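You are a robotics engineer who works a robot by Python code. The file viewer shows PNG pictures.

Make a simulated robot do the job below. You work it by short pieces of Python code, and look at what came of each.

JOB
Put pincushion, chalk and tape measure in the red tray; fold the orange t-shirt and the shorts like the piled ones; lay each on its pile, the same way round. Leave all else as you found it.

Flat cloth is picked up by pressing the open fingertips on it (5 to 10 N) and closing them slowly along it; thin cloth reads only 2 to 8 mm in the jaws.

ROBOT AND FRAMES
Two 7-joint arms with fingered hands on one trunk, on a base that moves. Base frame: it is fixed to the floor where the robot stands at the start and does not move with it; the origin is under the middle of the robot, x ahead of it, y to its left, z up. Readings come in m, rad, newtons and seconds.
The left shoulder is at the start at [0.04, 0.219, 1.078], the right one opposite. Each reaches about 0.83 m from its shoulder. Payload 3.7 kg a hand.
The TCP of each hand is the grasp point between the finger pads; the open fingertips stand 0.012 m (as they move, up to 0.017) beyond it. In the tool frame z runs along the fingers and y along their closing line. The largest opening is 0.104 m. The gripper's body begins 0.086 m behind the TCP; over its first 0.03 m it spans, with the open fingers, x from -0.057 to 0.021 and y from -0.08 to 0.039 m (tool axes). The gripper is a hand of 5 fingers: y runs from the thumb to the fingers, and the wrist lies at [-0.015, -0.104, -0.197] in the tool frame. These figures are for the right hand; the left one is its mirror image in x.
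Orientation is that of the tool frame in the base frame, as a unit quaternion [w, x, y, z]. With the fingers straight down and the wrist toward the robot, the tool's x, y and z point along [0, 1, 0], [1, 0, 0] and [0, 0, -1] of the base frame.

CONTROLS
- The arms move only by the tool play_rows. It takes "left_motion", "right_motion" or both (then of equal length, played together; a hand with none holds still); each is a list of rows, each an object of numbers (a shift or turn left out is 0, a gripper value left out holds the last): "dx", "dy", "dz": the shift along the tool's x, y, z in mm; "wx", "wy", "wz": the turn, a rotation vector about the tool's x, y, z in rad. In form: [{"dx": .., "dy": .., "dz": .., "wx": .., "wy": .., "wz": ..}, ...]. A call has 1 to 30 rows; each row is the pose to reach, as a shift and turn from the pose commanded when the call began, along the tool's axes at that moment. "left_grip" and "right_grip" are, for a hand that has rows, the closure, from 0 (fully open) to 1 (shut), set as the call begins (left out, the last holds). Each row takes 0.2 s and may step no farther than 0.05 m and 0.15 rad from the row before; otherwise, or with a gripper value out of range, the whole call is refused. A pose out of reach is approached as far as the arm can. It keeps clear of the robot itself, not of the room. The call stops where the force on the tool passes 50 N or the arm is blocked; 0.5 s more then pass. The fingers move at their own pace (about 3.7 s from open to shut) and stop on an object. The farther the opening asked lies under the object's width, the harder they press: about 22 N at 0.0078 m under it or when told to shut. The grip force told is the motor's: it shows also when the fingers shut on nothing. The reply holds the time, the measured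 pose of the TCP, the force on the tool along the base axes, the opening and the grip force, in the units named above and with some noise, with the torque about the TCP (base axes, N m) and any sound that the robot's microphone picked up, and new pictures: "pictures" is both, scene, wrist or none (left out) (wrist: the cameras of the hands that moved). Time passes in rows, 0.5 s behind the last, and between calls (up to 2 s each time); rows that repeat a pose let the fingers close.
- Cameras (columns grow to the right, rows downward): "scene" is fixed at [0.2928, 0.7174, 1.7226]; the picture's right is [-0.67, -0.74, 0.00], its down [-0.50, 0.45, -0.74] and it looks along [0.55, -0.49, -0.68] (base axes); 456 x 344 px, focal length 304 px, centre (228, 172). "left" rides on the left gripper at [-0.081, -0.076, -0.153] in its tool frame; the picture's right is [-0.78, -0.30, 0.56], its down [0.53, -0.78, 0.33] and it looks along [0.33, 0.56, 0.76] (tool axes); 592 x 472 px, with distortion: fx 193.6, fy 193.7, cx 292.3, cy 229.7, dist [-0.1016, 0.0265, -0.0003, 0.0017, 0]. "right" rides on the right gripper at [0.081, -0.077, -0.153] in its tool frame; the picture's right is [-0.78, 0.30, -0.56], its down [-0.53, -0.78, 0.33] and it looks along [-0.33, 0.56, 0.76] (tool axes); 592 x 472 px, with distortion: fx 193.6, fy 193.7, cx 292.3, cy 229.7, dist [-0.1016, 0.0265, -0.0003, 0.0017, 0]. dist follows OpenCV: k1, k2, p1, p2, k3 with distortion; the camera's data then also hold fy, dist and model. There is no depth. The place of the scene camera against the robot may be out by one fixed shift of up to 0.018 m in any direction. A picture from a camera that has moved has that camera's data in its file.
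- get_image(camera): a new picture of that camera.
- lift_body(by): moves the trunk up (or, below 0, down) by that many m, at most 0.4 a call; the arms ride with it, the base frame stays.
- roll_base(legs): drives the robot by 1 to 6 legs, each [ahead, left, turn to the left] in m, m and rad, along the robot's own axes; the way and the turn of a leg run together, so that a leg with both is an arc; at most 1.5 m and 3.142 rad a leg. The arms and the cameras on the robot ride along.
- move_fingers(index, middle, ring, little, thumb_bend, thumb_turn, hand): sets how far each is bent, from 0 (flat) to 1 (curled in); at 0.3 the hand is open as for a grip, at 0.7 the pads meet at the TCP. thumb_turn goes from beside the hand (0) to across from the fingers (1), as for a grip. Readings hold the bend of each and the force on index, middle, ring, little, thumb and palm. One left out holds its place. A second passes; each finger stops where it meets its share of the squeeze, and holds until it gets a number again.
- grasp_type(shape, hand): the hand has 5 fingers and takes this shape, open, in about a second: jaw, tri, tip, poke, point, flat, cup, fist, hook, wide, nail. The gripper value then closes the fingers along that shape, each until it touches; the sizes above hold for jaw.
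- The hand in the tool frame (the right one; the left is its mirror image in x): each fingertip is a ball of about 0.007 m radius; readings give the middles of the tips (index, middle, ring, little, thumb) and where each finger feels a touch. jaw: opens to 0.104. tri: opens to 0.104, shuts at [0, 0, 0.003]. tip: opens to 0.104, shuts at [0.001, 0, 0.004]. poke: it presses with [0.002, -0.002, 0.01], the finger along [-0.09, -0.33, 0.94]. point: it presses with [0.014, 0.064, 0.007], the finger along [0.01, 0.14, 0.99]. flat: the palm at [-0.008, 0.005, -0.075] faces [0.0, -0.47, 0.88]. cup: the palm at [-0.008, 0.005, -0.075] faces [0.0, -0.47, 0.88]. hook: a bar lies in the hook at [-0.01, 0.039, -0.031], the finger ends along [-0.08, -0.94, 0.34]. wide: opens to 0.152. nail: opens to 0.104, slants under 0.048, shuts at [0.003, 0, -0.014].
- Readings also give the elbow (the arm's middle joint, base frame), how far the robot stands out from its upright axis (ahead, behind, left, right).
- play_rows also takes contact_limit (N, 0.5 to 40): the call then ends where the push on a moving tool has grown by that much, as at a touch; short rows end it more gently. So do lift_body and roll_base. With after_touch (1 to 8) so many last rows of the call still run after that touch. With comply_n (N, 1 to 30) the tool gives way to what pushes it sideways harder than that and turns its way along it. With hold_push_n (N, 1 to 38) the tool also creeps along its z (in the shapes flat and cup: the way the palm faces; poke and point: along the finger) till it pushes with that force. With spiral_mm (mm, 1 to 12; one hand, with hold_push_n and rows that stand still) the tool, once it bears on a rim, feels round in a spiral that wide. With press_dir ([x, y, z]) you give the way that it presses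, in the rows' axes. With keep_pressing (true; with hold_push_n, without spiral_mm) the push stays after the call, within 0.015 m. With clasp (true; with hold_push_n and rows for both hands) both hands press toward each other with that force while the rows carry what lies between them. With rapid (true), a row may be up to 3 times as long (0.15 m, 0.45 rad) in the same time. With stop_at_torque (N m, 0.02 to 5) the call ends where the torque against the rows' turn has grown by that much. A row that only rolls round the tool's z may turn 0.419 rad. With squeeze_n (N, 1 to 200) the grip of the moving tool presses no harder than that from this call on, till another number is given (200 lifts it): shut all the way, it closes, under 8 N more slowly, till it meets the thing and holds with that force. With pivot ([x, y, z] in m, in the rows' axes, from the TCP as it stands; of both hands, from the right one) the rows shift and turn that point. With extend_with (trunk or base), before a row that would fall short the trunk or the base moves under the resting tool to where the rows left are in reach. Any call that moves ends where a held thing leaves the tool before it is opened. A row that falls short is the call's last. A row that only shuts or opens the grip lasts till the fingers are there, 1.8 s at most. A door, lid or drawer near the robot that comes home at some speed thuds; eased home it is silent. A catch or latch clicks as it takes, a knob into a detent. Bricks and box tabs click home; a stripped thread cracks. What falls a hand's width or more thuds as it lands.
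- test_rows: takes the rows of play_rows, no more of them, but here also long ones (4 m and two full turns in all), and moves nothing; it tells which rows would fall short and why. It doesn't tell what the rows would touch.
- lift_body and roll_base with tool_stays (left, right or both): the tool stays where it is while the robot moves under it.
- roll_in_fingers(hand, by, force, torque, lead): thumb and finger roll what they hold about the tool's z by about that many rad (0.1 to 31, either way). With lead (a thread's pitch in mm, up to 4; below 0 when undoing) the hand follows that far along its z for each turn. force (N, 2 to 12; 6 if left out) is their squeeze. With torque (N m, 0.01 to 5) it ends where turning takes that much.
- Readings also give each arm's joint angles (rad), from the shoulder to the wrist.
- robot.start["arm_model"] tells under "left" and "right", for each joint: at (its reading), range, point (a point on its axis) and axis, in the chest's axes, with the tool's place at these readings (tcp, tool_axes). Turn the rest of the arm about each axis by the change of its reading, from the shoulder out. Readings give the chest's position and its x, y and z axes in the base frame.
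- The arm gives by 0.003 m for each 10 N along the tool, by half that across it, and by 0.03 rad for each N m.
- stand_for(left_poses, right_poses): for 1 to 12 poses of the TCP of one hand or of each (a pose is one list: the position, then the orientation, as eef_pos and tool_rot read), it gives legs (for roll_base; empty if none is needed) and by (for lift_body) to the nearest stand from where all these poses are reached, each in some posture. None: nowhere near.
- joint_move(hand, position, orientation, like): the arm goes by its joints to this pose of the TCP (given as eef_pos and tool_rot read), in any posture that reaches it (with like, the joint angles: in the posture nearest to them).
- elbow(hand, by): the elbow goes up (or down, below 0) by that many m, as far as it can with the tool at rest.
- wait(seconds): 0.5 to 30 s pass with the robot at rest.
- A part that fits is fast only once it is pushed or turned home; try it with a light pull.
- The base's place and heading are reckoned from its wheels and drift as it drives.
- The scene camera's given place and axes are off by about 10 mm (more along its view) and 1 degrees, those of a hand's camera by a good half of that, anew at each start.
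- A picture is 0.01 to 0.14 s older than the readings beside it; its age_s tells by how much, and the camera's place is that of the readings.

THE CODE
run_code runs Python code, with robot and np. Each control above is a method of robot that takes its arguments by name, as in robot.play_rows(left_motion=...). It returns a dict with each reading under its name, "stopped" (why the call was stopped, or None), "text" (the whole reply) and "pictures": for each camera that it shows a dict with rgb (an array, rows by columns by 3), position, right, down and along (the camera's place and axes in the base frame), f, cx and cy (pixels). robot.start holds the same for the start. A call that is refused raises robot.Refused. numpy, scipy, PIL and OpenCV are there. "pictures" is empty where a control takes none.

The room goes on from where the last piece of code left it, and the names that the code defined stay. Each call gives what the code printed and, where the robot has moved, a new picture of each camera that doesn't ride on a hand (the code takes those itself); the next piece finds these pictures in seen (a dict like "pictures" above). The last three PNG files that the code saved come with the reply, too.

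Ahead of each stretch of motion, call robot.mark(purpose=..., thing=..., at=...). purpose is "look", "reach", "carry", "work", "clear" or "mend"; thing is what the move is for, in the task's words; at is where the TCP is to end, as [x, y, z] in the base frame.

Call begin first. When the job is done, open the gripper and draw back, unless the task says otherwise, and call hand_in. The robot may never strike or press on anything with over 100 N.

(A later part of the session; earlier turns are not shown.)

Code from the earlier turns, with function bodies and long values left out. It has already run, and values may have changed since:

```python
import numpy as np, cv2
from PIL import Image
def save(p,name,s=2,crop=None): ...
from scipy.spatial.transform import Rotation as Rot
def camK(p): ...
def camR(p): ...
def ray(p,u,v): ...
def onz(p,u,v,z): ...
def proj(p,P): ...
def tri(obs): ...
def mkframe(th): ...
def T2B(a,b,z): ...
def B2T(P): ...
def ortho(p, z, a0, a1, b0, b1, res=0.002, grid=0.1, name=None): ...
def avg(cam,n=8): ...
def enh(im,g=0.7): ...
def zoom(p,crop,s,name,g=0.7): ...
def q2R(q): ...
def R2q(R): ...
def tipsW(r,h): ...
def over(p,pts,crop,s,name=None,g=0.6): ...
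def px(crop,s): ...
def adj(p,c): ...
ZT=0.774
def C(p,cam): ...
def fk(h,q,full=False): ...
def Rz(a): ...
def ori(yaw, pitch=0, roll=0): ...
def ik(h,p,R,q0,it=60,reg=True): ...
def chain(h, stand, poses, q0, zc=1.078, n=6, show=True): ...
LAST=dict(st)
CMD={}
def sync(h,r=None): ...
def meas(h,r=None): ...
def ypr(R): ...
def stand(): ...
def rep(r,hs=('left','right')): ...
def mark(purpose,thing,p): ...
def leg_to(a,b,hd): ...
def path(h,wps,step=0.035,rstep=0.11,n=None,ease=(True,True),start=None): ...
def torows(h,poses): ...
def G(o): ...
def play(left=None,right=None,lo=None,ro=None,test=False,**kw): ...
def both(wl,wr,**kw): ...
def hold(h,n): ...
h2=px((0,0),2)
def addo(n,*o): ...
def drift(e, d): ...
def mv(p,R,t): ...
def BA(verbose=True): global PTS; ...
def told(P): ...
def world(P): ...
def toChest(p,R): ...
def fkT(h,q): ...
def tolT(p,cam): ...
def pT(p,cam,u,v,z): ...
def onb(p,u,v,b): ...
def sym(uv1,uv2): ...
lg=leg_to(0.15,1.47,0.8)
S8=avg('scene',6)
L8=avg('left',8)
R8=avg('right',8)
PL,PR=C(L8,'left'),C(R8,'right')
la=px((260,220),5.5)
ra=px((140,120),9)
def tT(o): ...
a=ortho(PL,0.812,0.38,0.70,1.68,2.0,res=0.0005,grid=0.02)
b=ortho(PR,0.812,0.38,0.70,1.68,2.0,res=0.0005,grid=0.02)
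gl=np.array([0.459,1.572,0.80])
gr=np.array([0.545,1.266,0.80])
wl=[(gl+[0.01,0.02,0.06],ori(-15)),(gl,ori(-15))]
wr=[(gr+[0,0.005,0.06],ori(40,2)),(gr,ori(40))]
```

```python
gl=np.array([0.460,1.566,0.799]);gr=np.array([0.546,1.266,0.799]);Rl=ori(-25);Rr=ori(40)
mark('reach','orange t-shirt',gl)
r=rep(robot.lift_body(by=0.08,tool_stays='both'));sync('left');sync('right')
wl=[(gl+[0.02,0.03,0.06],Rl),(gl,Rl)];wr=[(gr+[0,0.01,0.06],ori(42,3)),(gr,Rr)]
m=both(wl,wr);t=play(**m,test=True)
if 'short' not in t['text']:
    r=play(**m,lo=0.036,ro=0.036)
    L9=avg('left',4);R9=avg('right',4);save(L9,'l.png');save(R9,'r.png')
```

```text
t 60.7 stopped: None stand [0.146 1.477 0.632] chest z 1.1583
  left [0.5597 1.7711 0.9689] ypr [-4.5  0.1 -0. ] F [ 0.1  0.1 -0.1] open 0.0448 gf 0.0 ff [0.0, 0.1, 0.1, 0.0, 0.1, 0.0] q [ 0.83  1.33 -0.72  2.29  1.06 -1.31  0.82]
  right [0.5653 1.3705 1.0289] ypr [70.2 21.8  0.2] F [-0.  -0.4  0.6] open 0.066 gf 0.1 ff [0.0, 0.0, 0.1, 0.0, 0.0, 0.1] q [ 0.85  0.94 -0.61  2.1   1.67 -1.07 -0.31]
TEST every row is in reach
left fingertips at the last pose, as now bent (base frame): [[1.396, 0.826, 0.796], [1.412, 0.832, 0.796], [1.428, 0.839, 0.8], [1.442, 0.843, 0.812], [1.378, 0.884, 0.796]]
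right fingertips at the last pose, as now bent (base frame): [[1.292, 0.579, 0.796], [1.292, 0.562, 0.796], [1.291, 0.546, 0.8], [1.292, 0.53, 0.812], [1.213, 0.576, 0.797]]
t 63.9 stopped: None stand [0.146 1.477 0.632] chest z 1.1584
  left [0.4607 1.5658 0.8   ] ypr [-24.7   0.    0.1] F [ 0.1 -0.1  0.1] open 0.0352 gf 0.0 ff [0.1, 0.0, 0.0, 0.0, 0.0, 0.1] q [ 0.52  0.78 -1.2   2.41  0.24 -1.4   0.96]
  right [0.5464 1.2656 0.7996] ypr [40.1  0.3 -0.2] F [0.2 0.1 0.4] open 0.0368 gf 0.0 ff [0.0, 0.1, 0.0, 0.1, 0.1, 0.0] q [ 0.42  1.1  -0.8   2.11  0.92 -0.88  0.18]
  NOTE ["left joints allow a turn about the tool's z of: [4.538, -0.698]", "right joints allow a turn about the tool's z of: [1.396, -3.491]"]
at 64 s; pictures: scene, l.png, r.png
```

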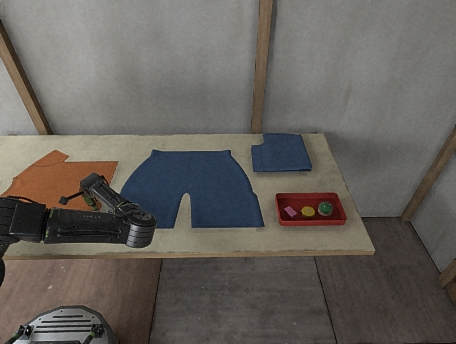

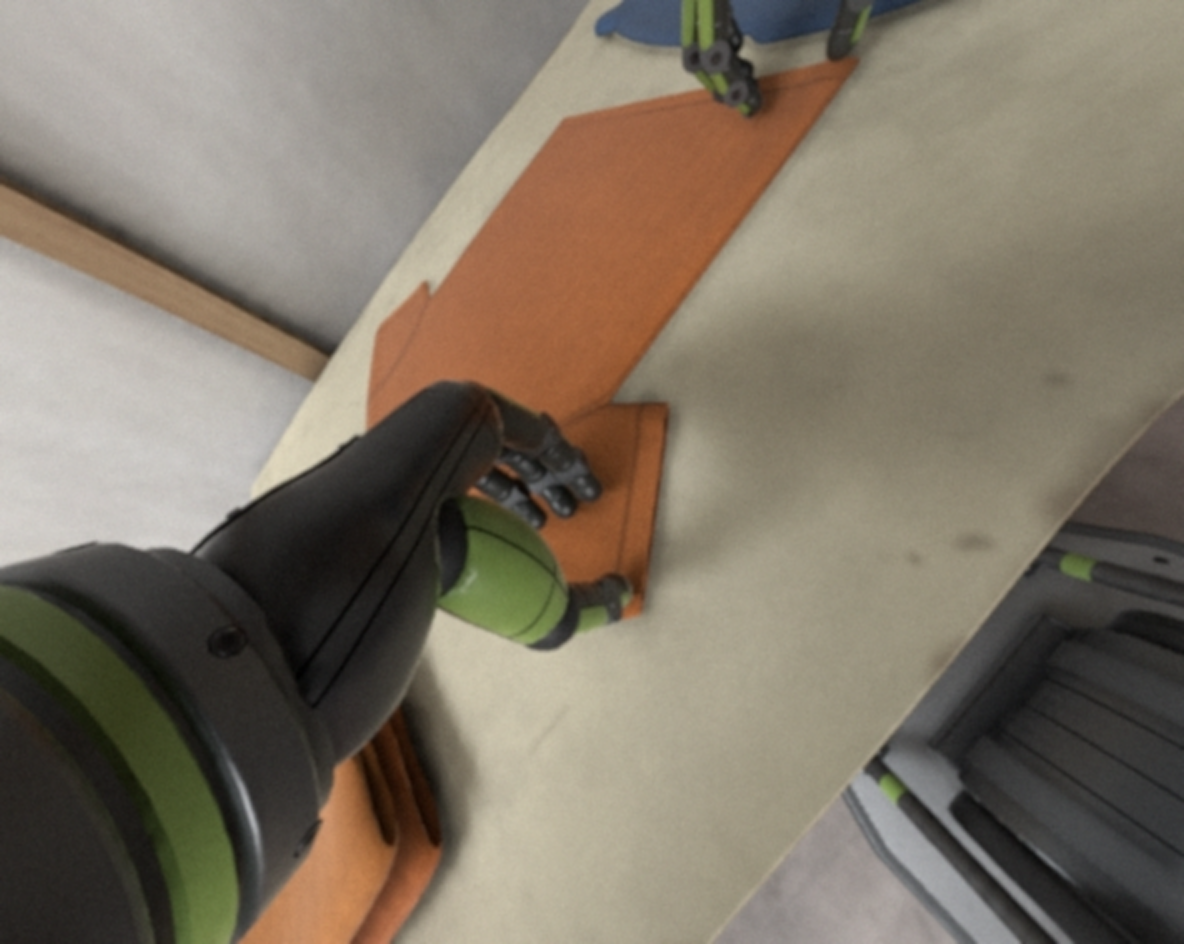

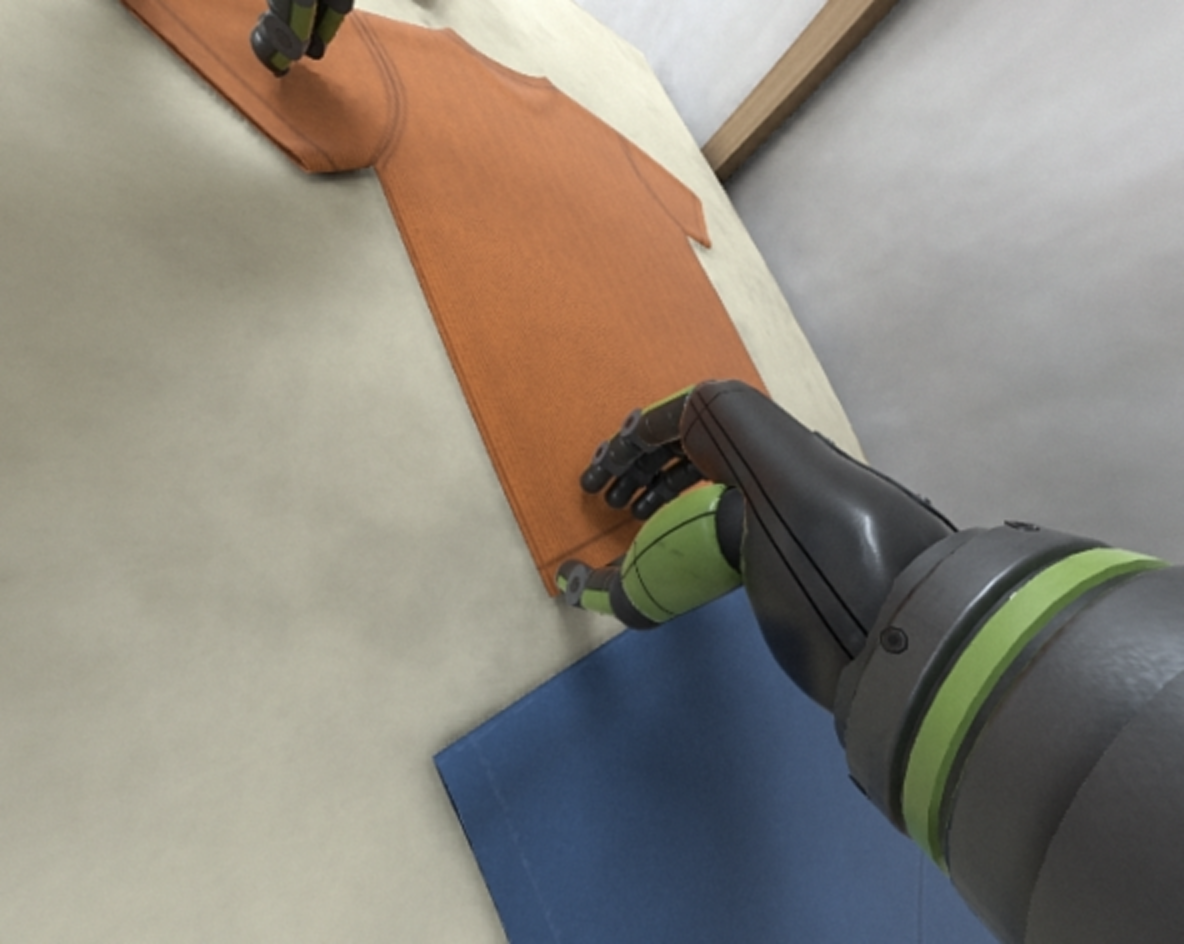

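```python
def dn(h,d,n): return path(h,[(CMD[h][0]-[0,0,d],None)],n=n,ease=(False,False))
r=play(left=dn('left',0.004,2)+[dn('left',0.004,1)[0]]*3,right=dn('right',0.004,2)+[dn('right',0.004,1)[0]]*3,hold_push_n=7,squeeze_n=200)
print(r['text'][-600:])
def slide(h,d,n,extra=1):
    p,R=CMD[h];ps=[(p+R[:,1]*np.array([1,1,0])*d*(i+1)/n,R) for i in range(n)];return ps+[ps[-1]]*extra
r=play(left=slide('left',0.014,6,3),lo=0.0,hold_push_n=7)
print(LAST['left_fingertips'])
L9=avg('left',4);R9=avg('right',4);save(L9,'l.png');save(R9,'r.png');zoom(L9,(230,170,370,330),7,'s.png')
```

```text
t 65.5 stopped: None stand [0.146 1.477 0.632] chest z 1.1584
  left [0.4613 1.5653 0.7919] ypr [-24.8   0.2   0.1] F [-0.2 -0.1  7. ] open 0.0362 gf 0.0 ff [0.1, 0.0, 0.1, 0.0, 0.1, 0.0] q [ 0.5   0.78 -1.21  2.38  0.22 -1.36  0.96]
  right [0.5463 1.2655 0.793 ] ypr [40.1  0.2 -0.2] F [-0.4 -0.1  7. ] open 0.0336 gf 0.1 ff [0.0, 0.0, 0.0, 0.0, 0.0, 0.0] q [ 0.41  1.09 -0.8   2.09  0.92 -0.87  0.17]
  NOTE ["left joints allow a turn about the tool's z of: [4.538, -1.222]", "right joints allow a turn about the tool's z of: [1.571, -3.491]"]
  resync left off 0.0034 0.005
  resync right off 0.0021 0.004
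-0.0105, 0.025, 0.0042], [-0.0266, 0.0254, 0.001], [-0.0435, 0.0274, -0.0124], [0.0001, -0.0259, 0.0042]]
right_joint angles: [0.408, 1.093, -0.805, 2.093, 0.915, -0.867, 0.169]
right_elbow: [0.8561, 0.553, 1.0171]
left joints allow a turn about the tool's z of: [4.538, -1.222]
right joints allow a turn about the tool's z of: [1.571, -3.491]
trunk travel left (down, up): [-0.394, 0.077]
robot x, y, heading: [1.0967, 0.9995, -0.722]
stands out: [0.47, 0.35, 0.5, 0.57]
chest position: [1.0964, 1.0001, 1.1584]
chest axes: [[0.7486, -0.663, 0.0005], [0.663, 0.7486, 0.0002], [-0.0005, 0.0002, 1.0]]
t 67.8 stopped: None stand [0.146 1.477 0.632] chest z 1.1584
  left [0.4746 1.5599 0.7925] ypr [-24.7   0.2   0.1] F [ 0.6 -0.5  6.8] open 0.0 gf 22.3 ff [0.1, 0.0, 0.1, 0.1, 0.0, 0.0] q [ 0.52  0.74 -1.2   2.35  0.24 -1.36  0.94]
  NOTE ["left joints allow a turn about the tool's z of: [4.363, -1.222]"]
  resync left off 0.0010 0.002
[[-0.0056, 0.0044, 0.0042], [0.0102, 0.0018, 0.0041], [0.0279, 0.0, 0.0004], [0.042, 0.001, -0.0111], [0.0013, -0.0082, 0.0035]]
at 68 s; pictures: scene, l.png, r.png, s.png
```

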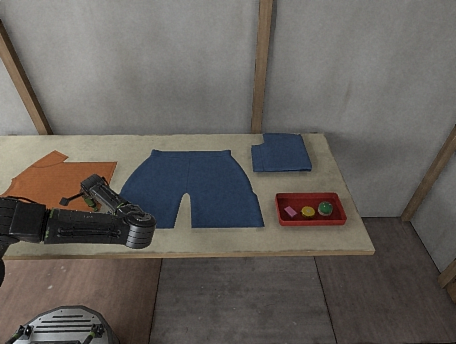

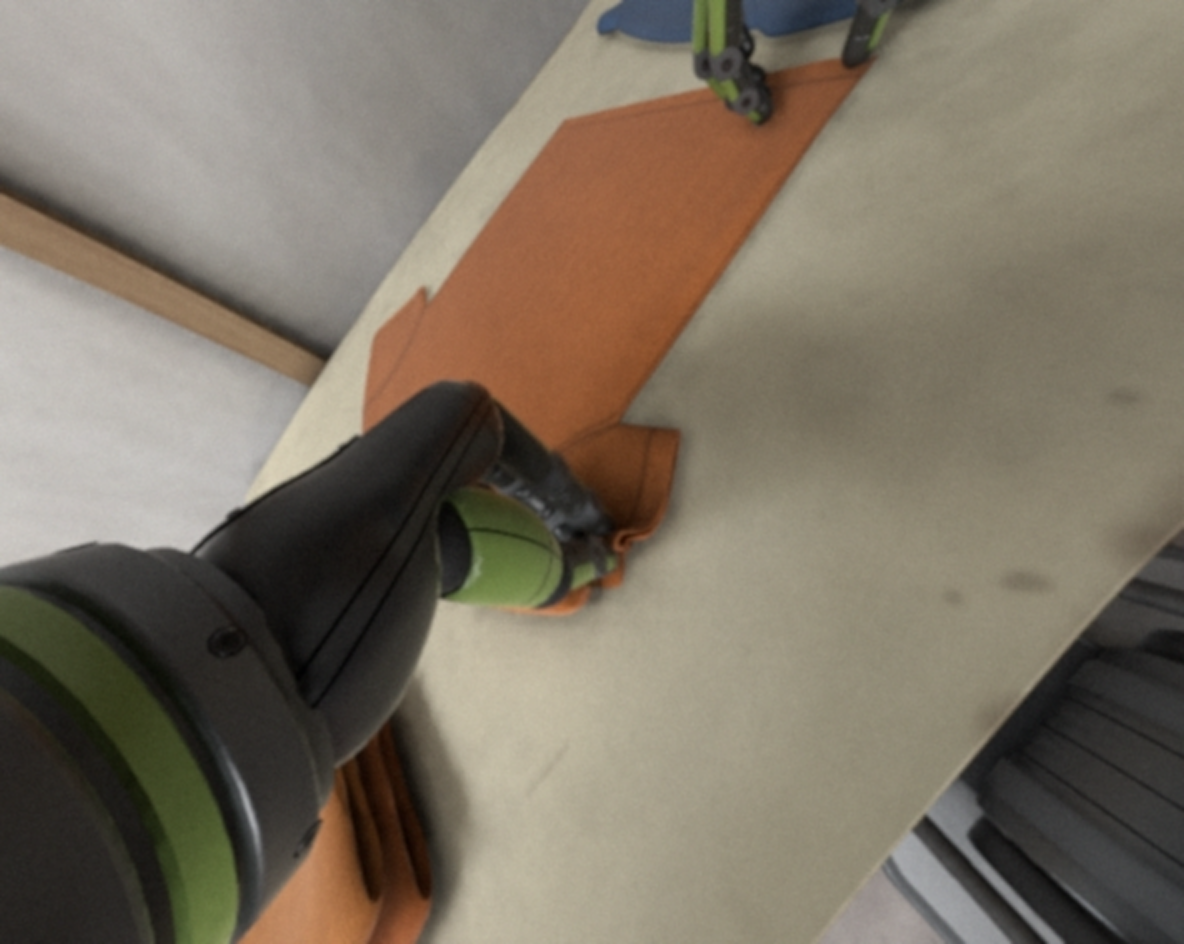

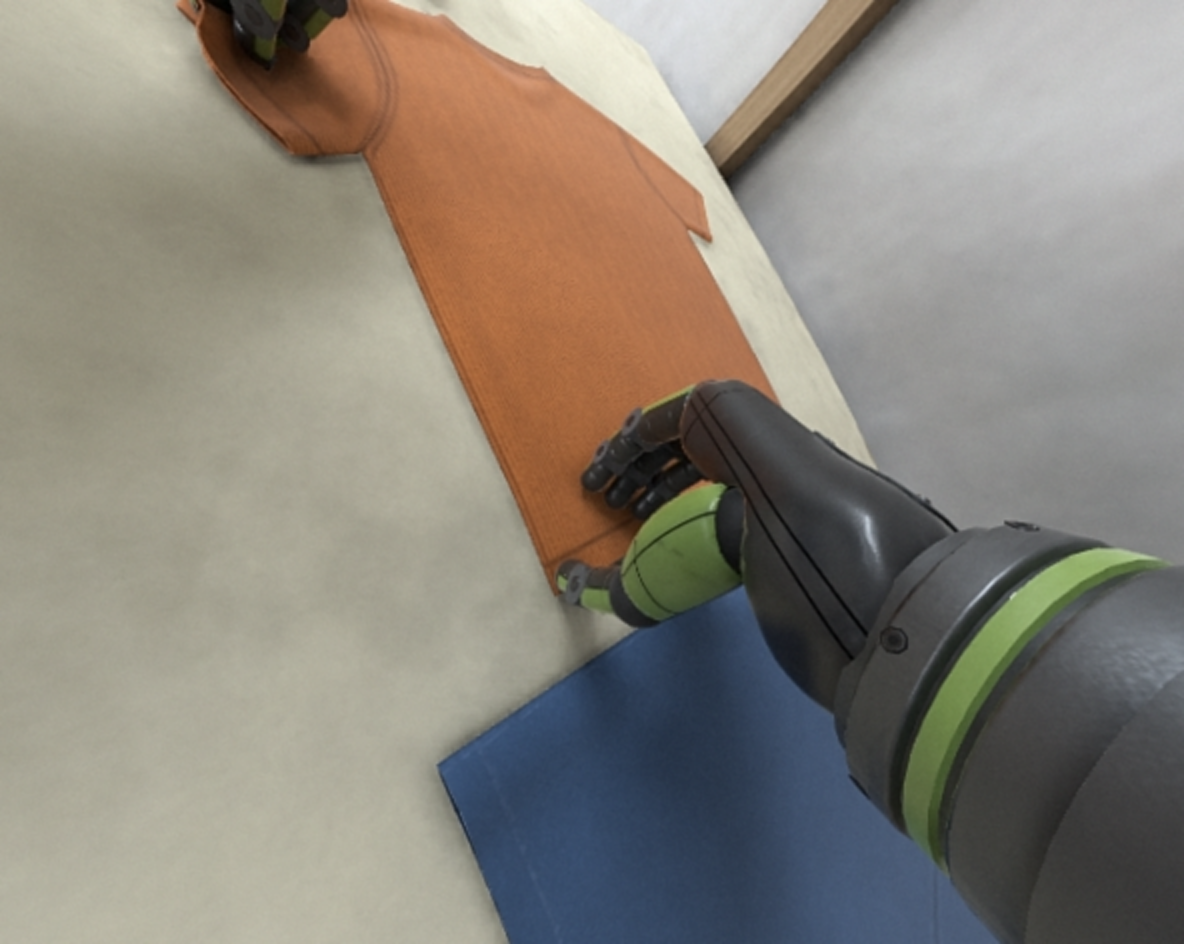

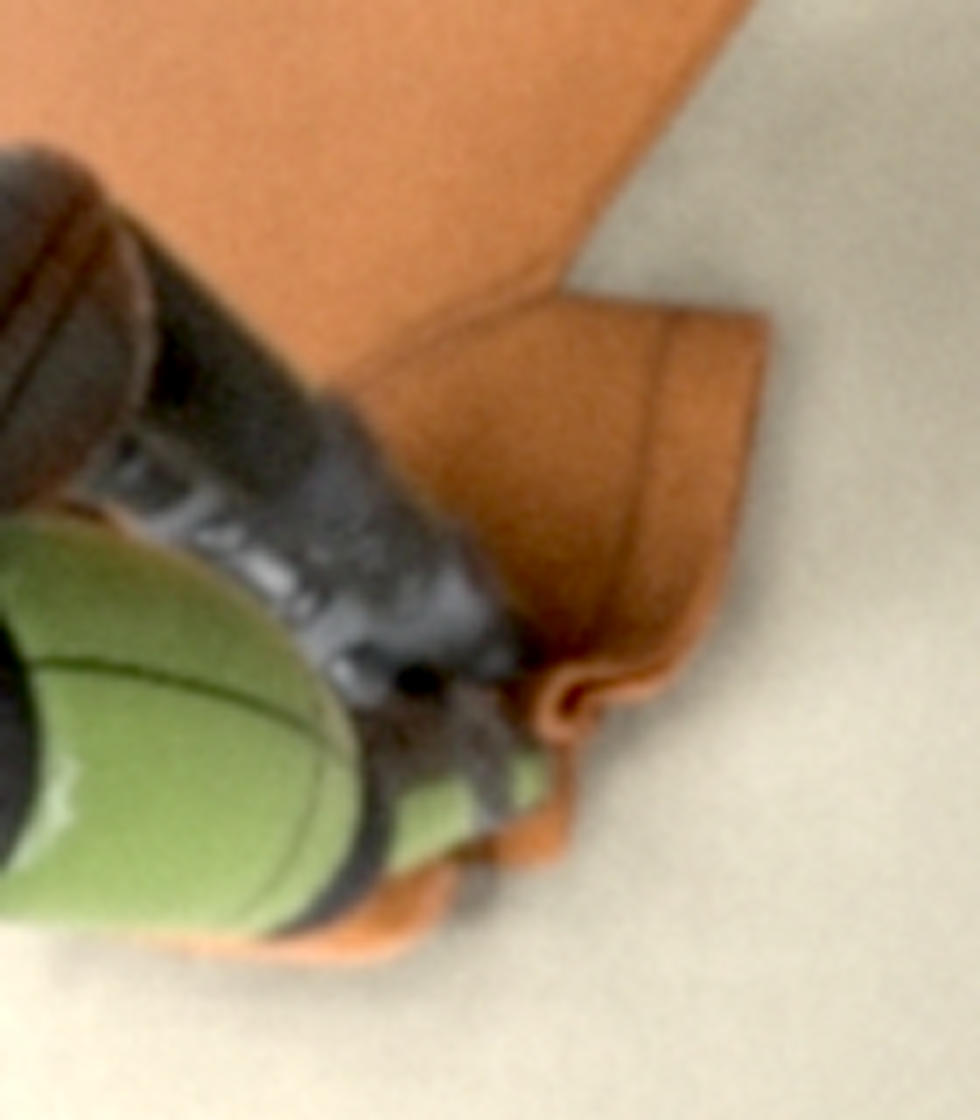

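```python
r=play(right=slide('right',0.014,6,2),ro=0.0,hold_push_n=7)
print(LAST['right_fingertips'])
R9=avg('right',4);zoom(R9,(230,190,370,350),7,'s.png');L9=avg('left',4)
a=ortho(C(L9,'left'),0.779,0.38,1.0,1.18,1.78,res=0.001,grid=0.05);b=ortho(C(R9,'right'),0.779,0.38,1.0,1.18,1.78,res=0.001,grid=0.05)
Image.fromarray(np.hstack([a,b])).save('l.png')
```

```text
t 69.9 stopped: None stand [0.146 1.477 0.632] chest z 1.1584
  right [0.5574 1.2749 0.7927] ypr [40.1  0.2 -0.1] F [-0.6 -0.4  6.9] open 0.0 gf 22.5 ff [0.0, 0.0, 0.1, 0.0, 0.0, 0.0] q [ 0.44  1.04 -0.81  2.06  0.91 -0.9   0.16]
  NOTE ["right joints allow a turn about the tool's z of: [1.571, -3.316]"]
  resync right off 0.0006 0.002
[[0.0059, -0.0002, 0.0033], [-0.0107, 0.0015, 0.0041], [-0.0272, 0.0011, -0.0001], [-0.0434, 0.0024, -0.0119], [-0.0013, -0.0086, 0.0036]]
at 70 s; pictures: scene, s.png, l.png
```

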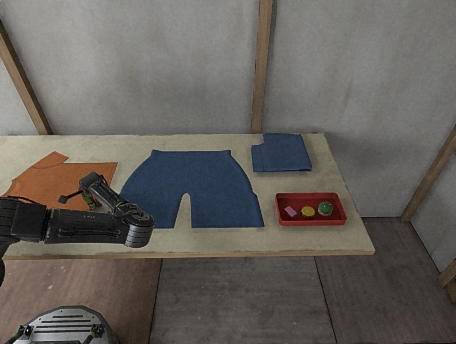

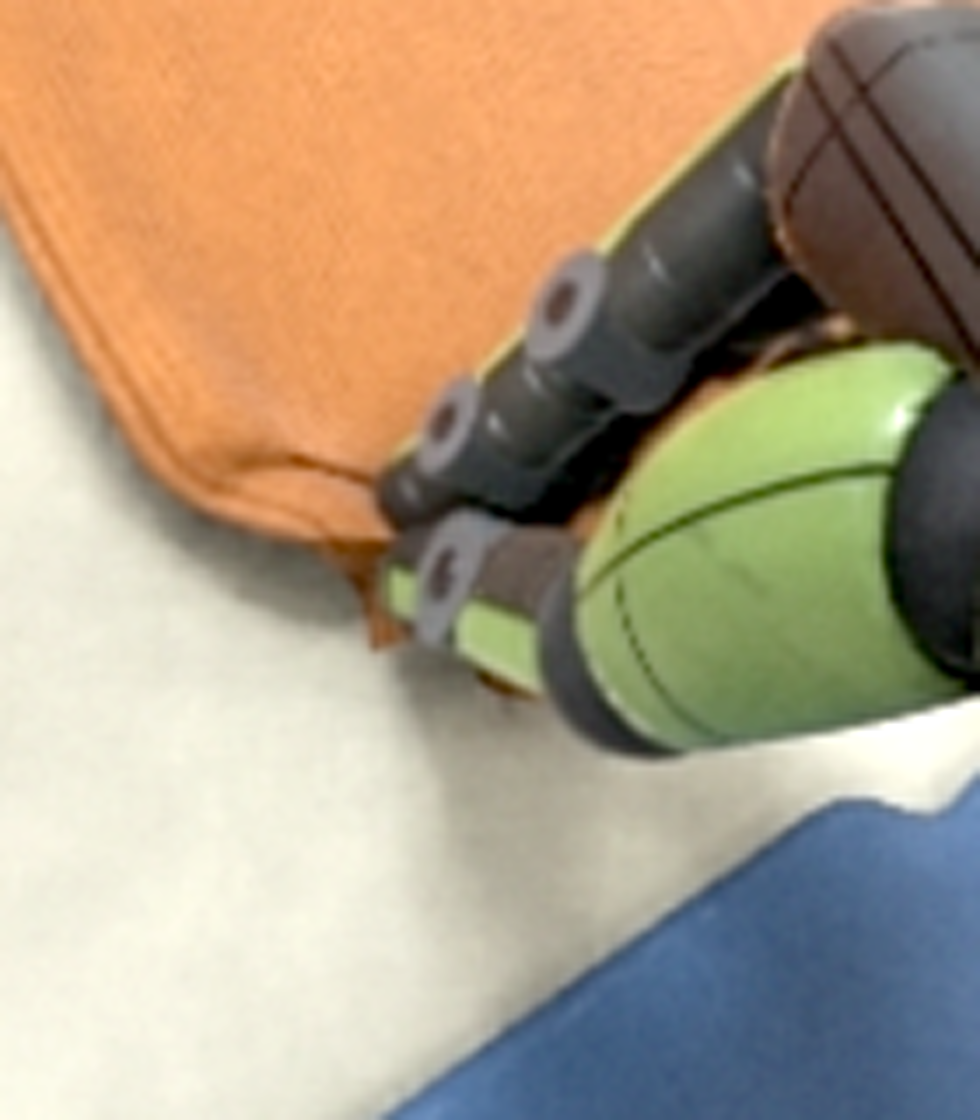

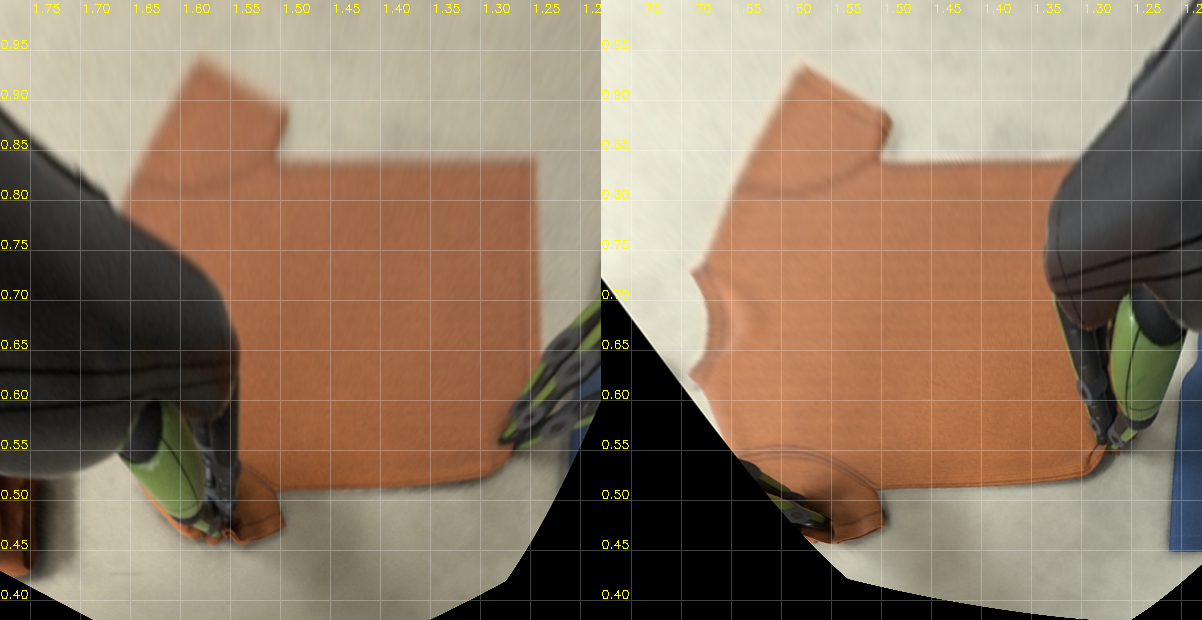

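```python
def Rb(deg): return Rot.from_rotvec([0,np.radians(deg),0]).as_matrix()   # + : fingers swing toward -a
def Ra(deg): return Rot.from_rotvec([np.radians(deg),0,0]).as_matrix()   # + : fingers swing toward +b
pl,Rl=CMD['left'];pr,Rr=CMD['right']
mark('work','orange t-shirt',(0.70,1.56,0.805))
wl=[((0.487,1.56,0.835),Rb(3)@Rl),((0.53,1.56,0.872),Rb(8)@Rl),((0.585,1.56,0.886),Rb(13)@Rl)]
wr=[((0.561,1.275,0.806),Rb(3)@Rr),((0.572,1.275,0.815),Rb(9)@Rr),((0.587,1.275,0.819),Rb(15)@Rr)]
r=play(**both(wl,wr,step=0.02))
L9=avg('left',4);R9=avg('right',4);save(L9,'l.png');save(R9,'r.png');S9=avg('scene',4);zoom(S9,(0,135,160,250),7,'s.png',1)
```

```text
t 73.4 stopped: None stand [0.146 1.477 0.632] chest z 1.1584
  left [0.5841 1.5592 0.8813] ypr [-25.4 -11.6  -5.3] F [0. 0. 0.] open 0.0 gf 21.6 ff [0.0, 0.0, 0.0, 0.2, 0.0, 0.1] q [ 0.9   0.58 -0.96  1.97  0.9  -1.54  0.68]
  right [0.5871 1.2746 0.8156] ypr [ 40.9 -11.2   9.7] F [-0.  -0.1  0.1] open 0.0 gf 2.6 ff [0.0, 0.0, 0.1, 0.0, 0.0, 0.0] q [ 0.69  0.9  -0.83  1.81  1.23 -1.22  0.04]
  NOTE ["left joints allow a turn about the tool's z of: [3.316, -2.443]", "right joints allow a turn about the tool's z of: [2.967, -2.793]"]
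at 74 s; pictures: scene, l.png, r.png, s.png
```

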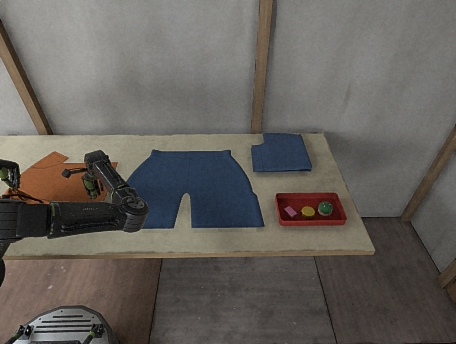

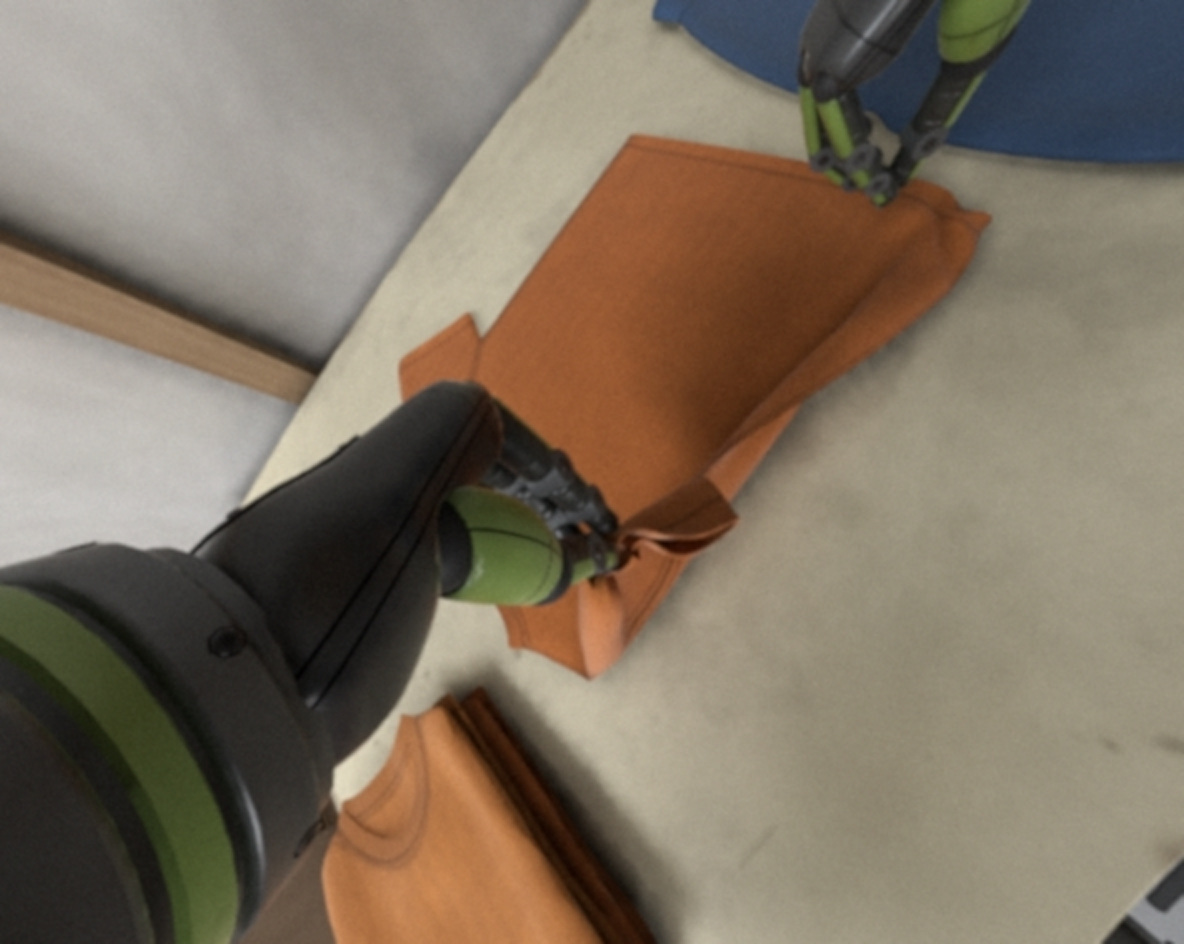

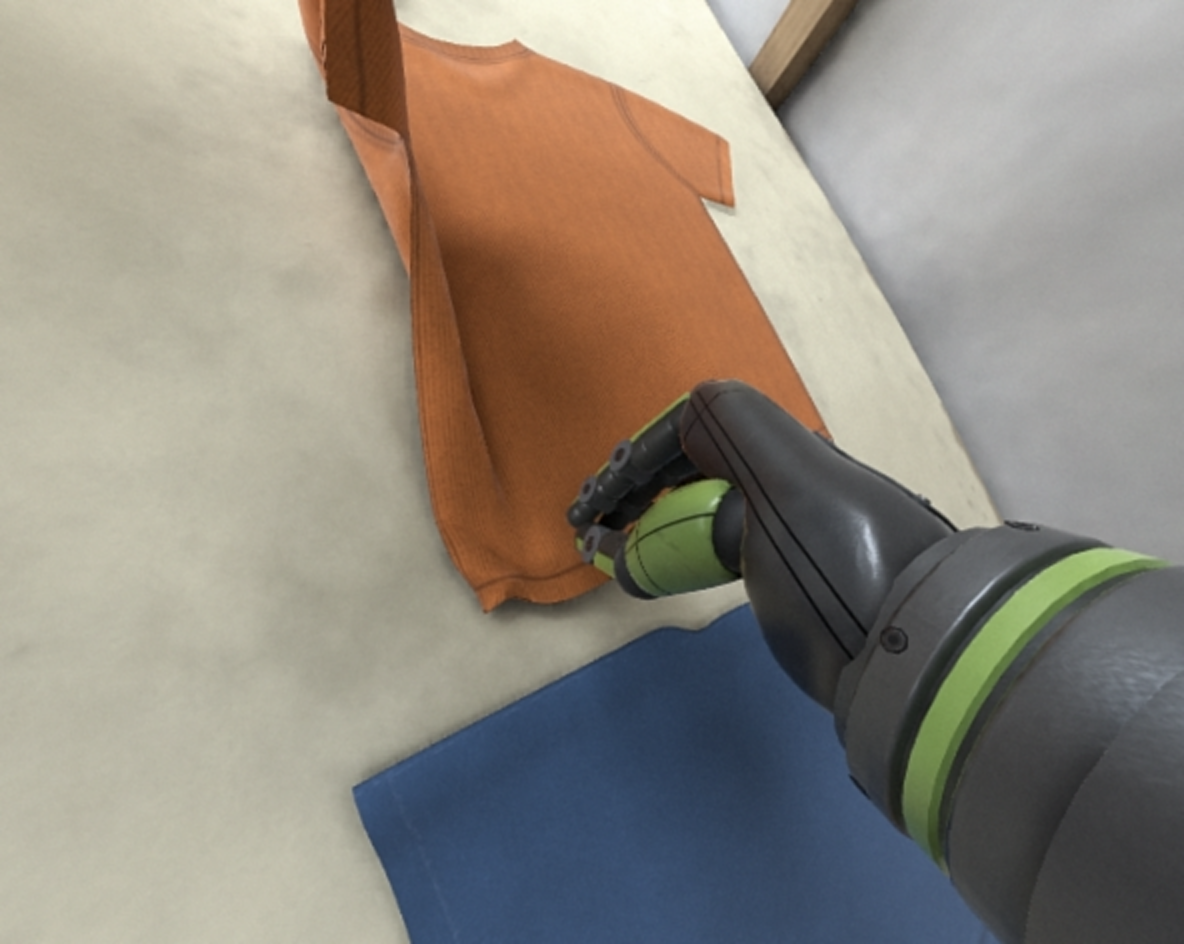

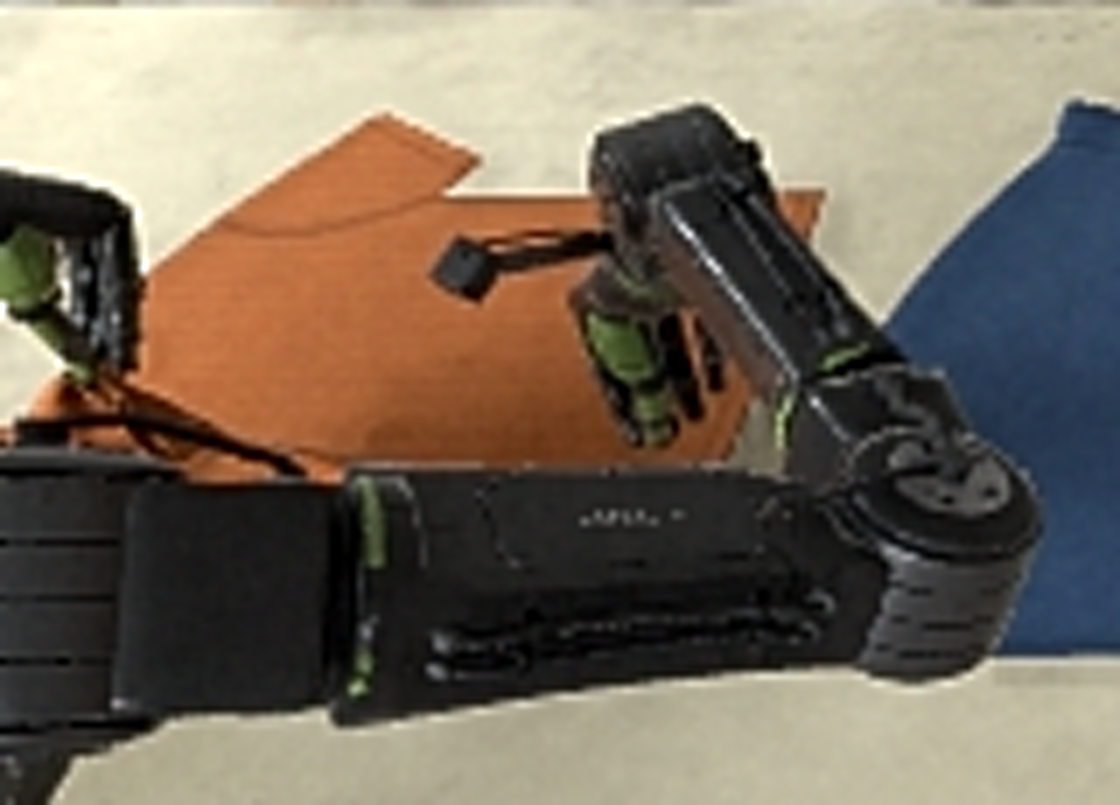

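```python
for h in('left','right'): print(h,LAST[h+'_fingertips'],LAST[h+'_bend']);sync(h)
print(r['text'])
a=ortho(C(L9,'left'),0.781,0.42,0.72,1.18,1.55,res=0.0005,grid=0.02);b=ortho(C(R9,'right'),0.781,0.42,0.72,1.18,1.55,res=0.0005,grid=0.02)
Image.fromarray(np.hstack([a,b])).save('s.png')
zoom(L9,(260,220,400,340),8,'l.png');zoom(L9,(380,40,520,180),7,'r.png')
```

```text
left [[-0.0076, 0.0051, 0.0048], [0.0112, 0.0016, 0.0052], [0.0279, 0.0, 0.0004], [0.042, 0.001, -0.0111], [-0.0001, -0.0082, 0.0043]] [0.69, 0.71, 0.72, 0.72, 0.7, 1.0]
right [[0.0071, 0.0021, 0.0044], [-0.0106, 0.0028, 0.0046], [-0.0269, 0.0047, 0.0001], [-0.0438, 0.0062, -0.0123], [-0.0029, -0.0044, 0.0005]] [0.7, 0.71, 0.71, 0.71, 0.69, 1.0]
time: 73.4
left_eef_pos: [1.4774, 0.7679, 0.8813]
left_tool_rot: [-0.09, 0.974, 0.199, -0.065]
left_ft_force: [0.0, 0.0, 0.0]
left_ft_torque: [-0.02, 0.01, 0.0]
left_opening: 0.0
left_gripper_force: 21.6
left_shape: jaw
left_bend: [0.69, 0.71, 0.72, 0.72, 0.7, 1.0]
left_finger forces: [0.0, 0.0, 0.0, 0.2, 0.0, 0.1]
left_fingertips: [[-0.0076, 0.0051, 0.0048], [0.0112, 0.0016, 0.0052], [0.0279, 0.0, 0.0004], [0.042, 0.001, -0.0111], [-0.0001, -0.0082, 0.0043]]
left_joint angles: [0.899, 0.579, -0.96, 1.972, 0.897, -1.539, 0.684]
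left_elbow: [1.544, 1.11, 0.996]
right_eef_pos: [1.2892, 0.5544, 0.8156]
right_tool_rot: [-0.128, 0.714, 0.689, -0.008]
right_ft_force: [-0.1, -0.1, 0.1]
right_ft_torque: [-0.01, -0.03, -0.01]
right_opening: 0.0
right_gripper_force: 2.6
right_shape: jaw
right_bend: [0.7, 0.71, 0.71, 0.71, 0.69, 1.0]
right_finger forces: [0.0, 0.0, 0.1, 0.0, 0.0, 0.0]
right_fingertips: [[0.0071, 0.0021, 0.0044], [-0.0106, 0.0028, 0.0046], [-0.0269, 0.0047, 0.0001], [-0.0438, 0.0062, -0.0123], [-0.0029, -0.0044, 0.0005]]
right_joint angles: [0.689, 0.895, -0.833, 1.813, 1.225, -1.218, 0.04]
right_elbow: [0.9311, 0.535, 1.004]
left joints allow a turn about the tool's z of: [3.316, -2.443]
right joints allow a turn about the tool's z of: [2.967, -2.793]
trunk travel left (down, up): [-0.394, 0.077]
robot x, y, heading: [1.0967, 0.9995, -0.722]
stands out: [0.52, 0.35, 0.45, 0.54]
chest position: [1.0973, 0.9986, 1.1584]
chest axes: [[0.7486, -0.663, -0.0009], [0.663, 0.7486, 0.0003], [0.0005, -0.0009, 1.0]]
at 74 s; pictures: s.png, l.png, r.png
```

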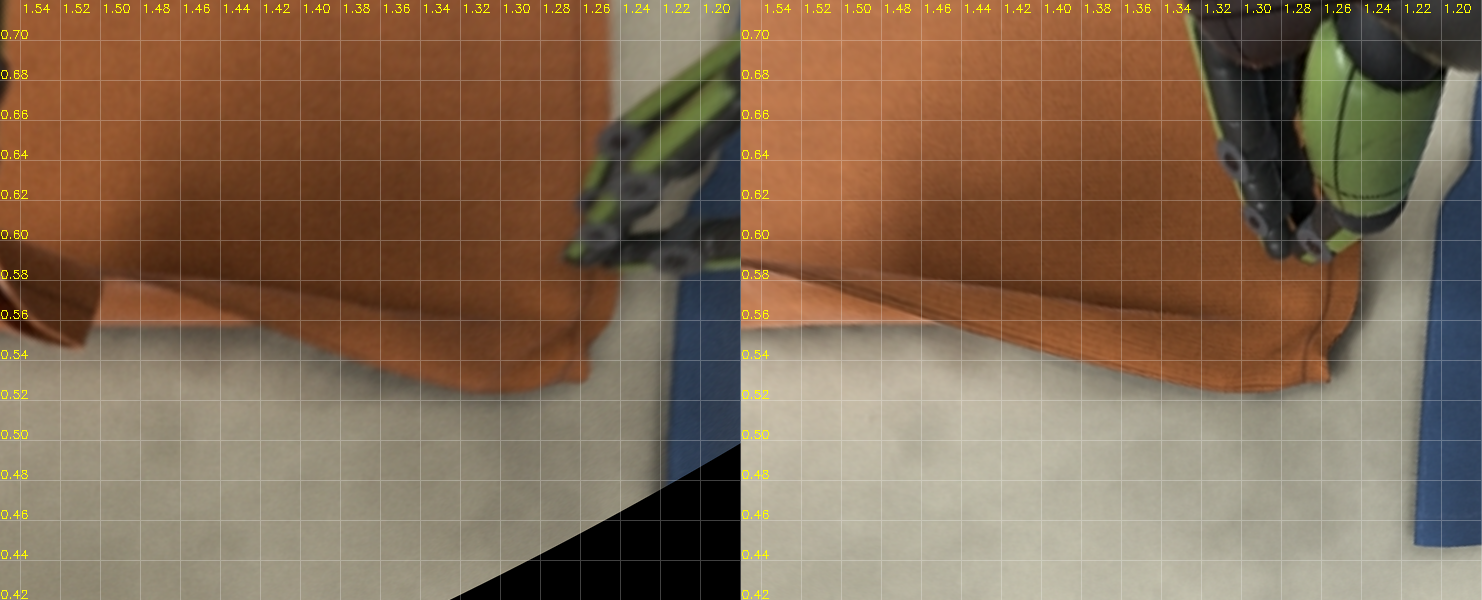

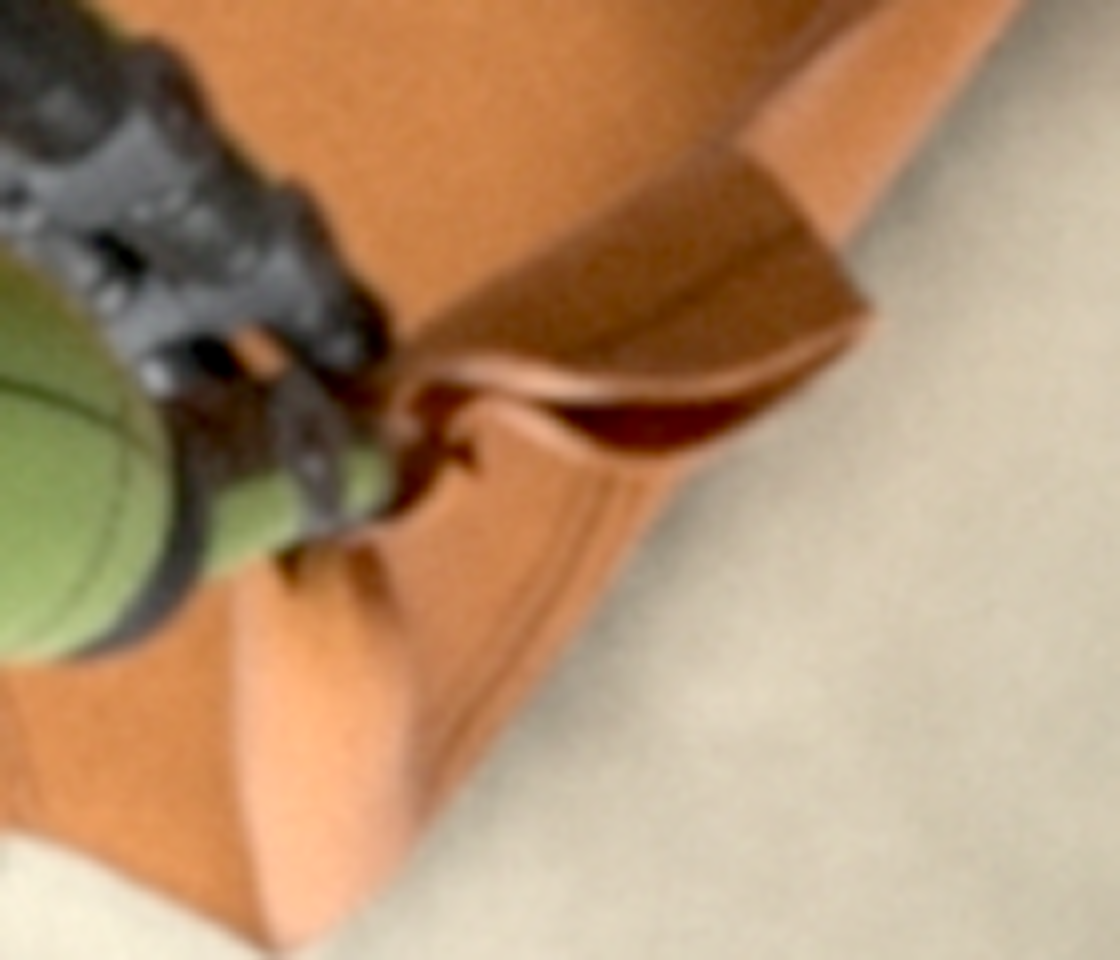

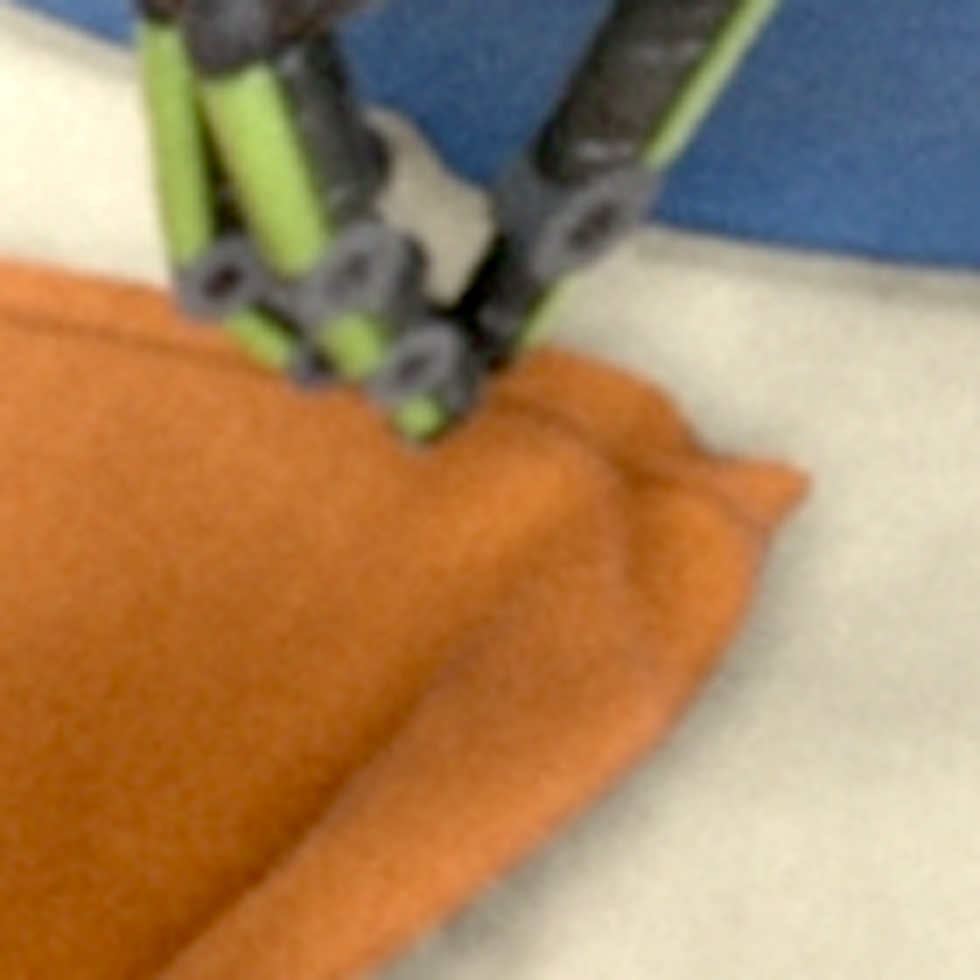

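```python
Rr=ori(66);g=np.array([0.539,1.265,0.799])+0.031*Rr[:,1]
mark('mend','orange t-shirt',g)
r=play(right=path('right',[(g+[0.008,-0.003,0.02],ori(60,-2,2)),(g,Rr)],n=8),ro=0.048)
r=play(right=dn('right',0.004,2)+[dn('right',0.004,1)[0]]*2,hold_push_n=7)
R9=avg('right',2);save(R9,'r.png')
r=play(right=slide('right',0.026,8,2),ro=0.0,hold_push_n=7)
def gap(h):
    t=np.array(LAST[h+'_fingertips']);return np.linalg.norm(t[:2]-t[4],axis=1).round(4),t[4]
print(LAST['right_fingertips'],gap('right'))
R9=avg('right',4);zoom(R9,(230,190,370,350),7,'s.png');L9=avg('left',4);zoom(L9,(360,40,520,200),6,'l.png')
```

```text
t 75.8 stopped: None stand [0.146 1.477 0.632] chest z 1.1584
  right [0.5507 1.2928 0.799 ] ypr [66.1 -0.4  0.2] F [ 0.1 -0.   0.4] open 0.0486 gf 0.0 ff [0.0, 0.0, 0.1, 0.1, 0.0, 0.0] q [ 0.55  0.99 -0.84  1.95  1.32 -0.99 -0.47]
  NOTE ["right joints allow a turn about the tool's z of: [1.92, -2.967]"]
t 77.1 stopped: None stand [0.146 1.477 0.632] chest z 1.1583
  right [0.5519 1.2939 0.7928] ypr [66. -0.  0.] F [-1.2 -0.5 10. ] open 0.0476 gf 0.0 ff [0.0, 0.1, 0.0, 0.0, 0.1, 0.0] q [ 0.54  0.98 -0.84  1.93  1.31 -0.97 -0.48]
  NOTE ["right joints allow a turn about the tool's z of: [1.92, -2.967]"]
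  resync right off 0.0023 0.000
t 79.7 stopped: None stand [0.146 1.477 0.632] chest z 1.1583
  right [0.5618 1.317  0.7937] ypr [66.  -0.4  0. ] F [-0.3 -1.   7.3] open 0.0 gf 21.8 ff [0.0, 0.0, 0.0, 0.0, 0.0, 0.1] q [ 0.58  0.9  -0.87  1.91  1.25 -1.02 -0.43]
  NOTE ["right joints allow a turn about the tool's z of: [1.92, -2.967]"]
  resync right off 0.0012 0.007
[[0.0073, 0.0048, 0.0038], [-0.0116, 0.0035, 0.0029], [-0.0266, 0.0002, -0.0008], [-0.043, 0.0017, -0.0118], [-0.0007, -0.0106, 0.0043]] (array([0.0174, 0.0179]), array([-0.0007, -0.0106,  0.0043]))
at 80 s; pictures: scene, r.png, s.png, l.png
```

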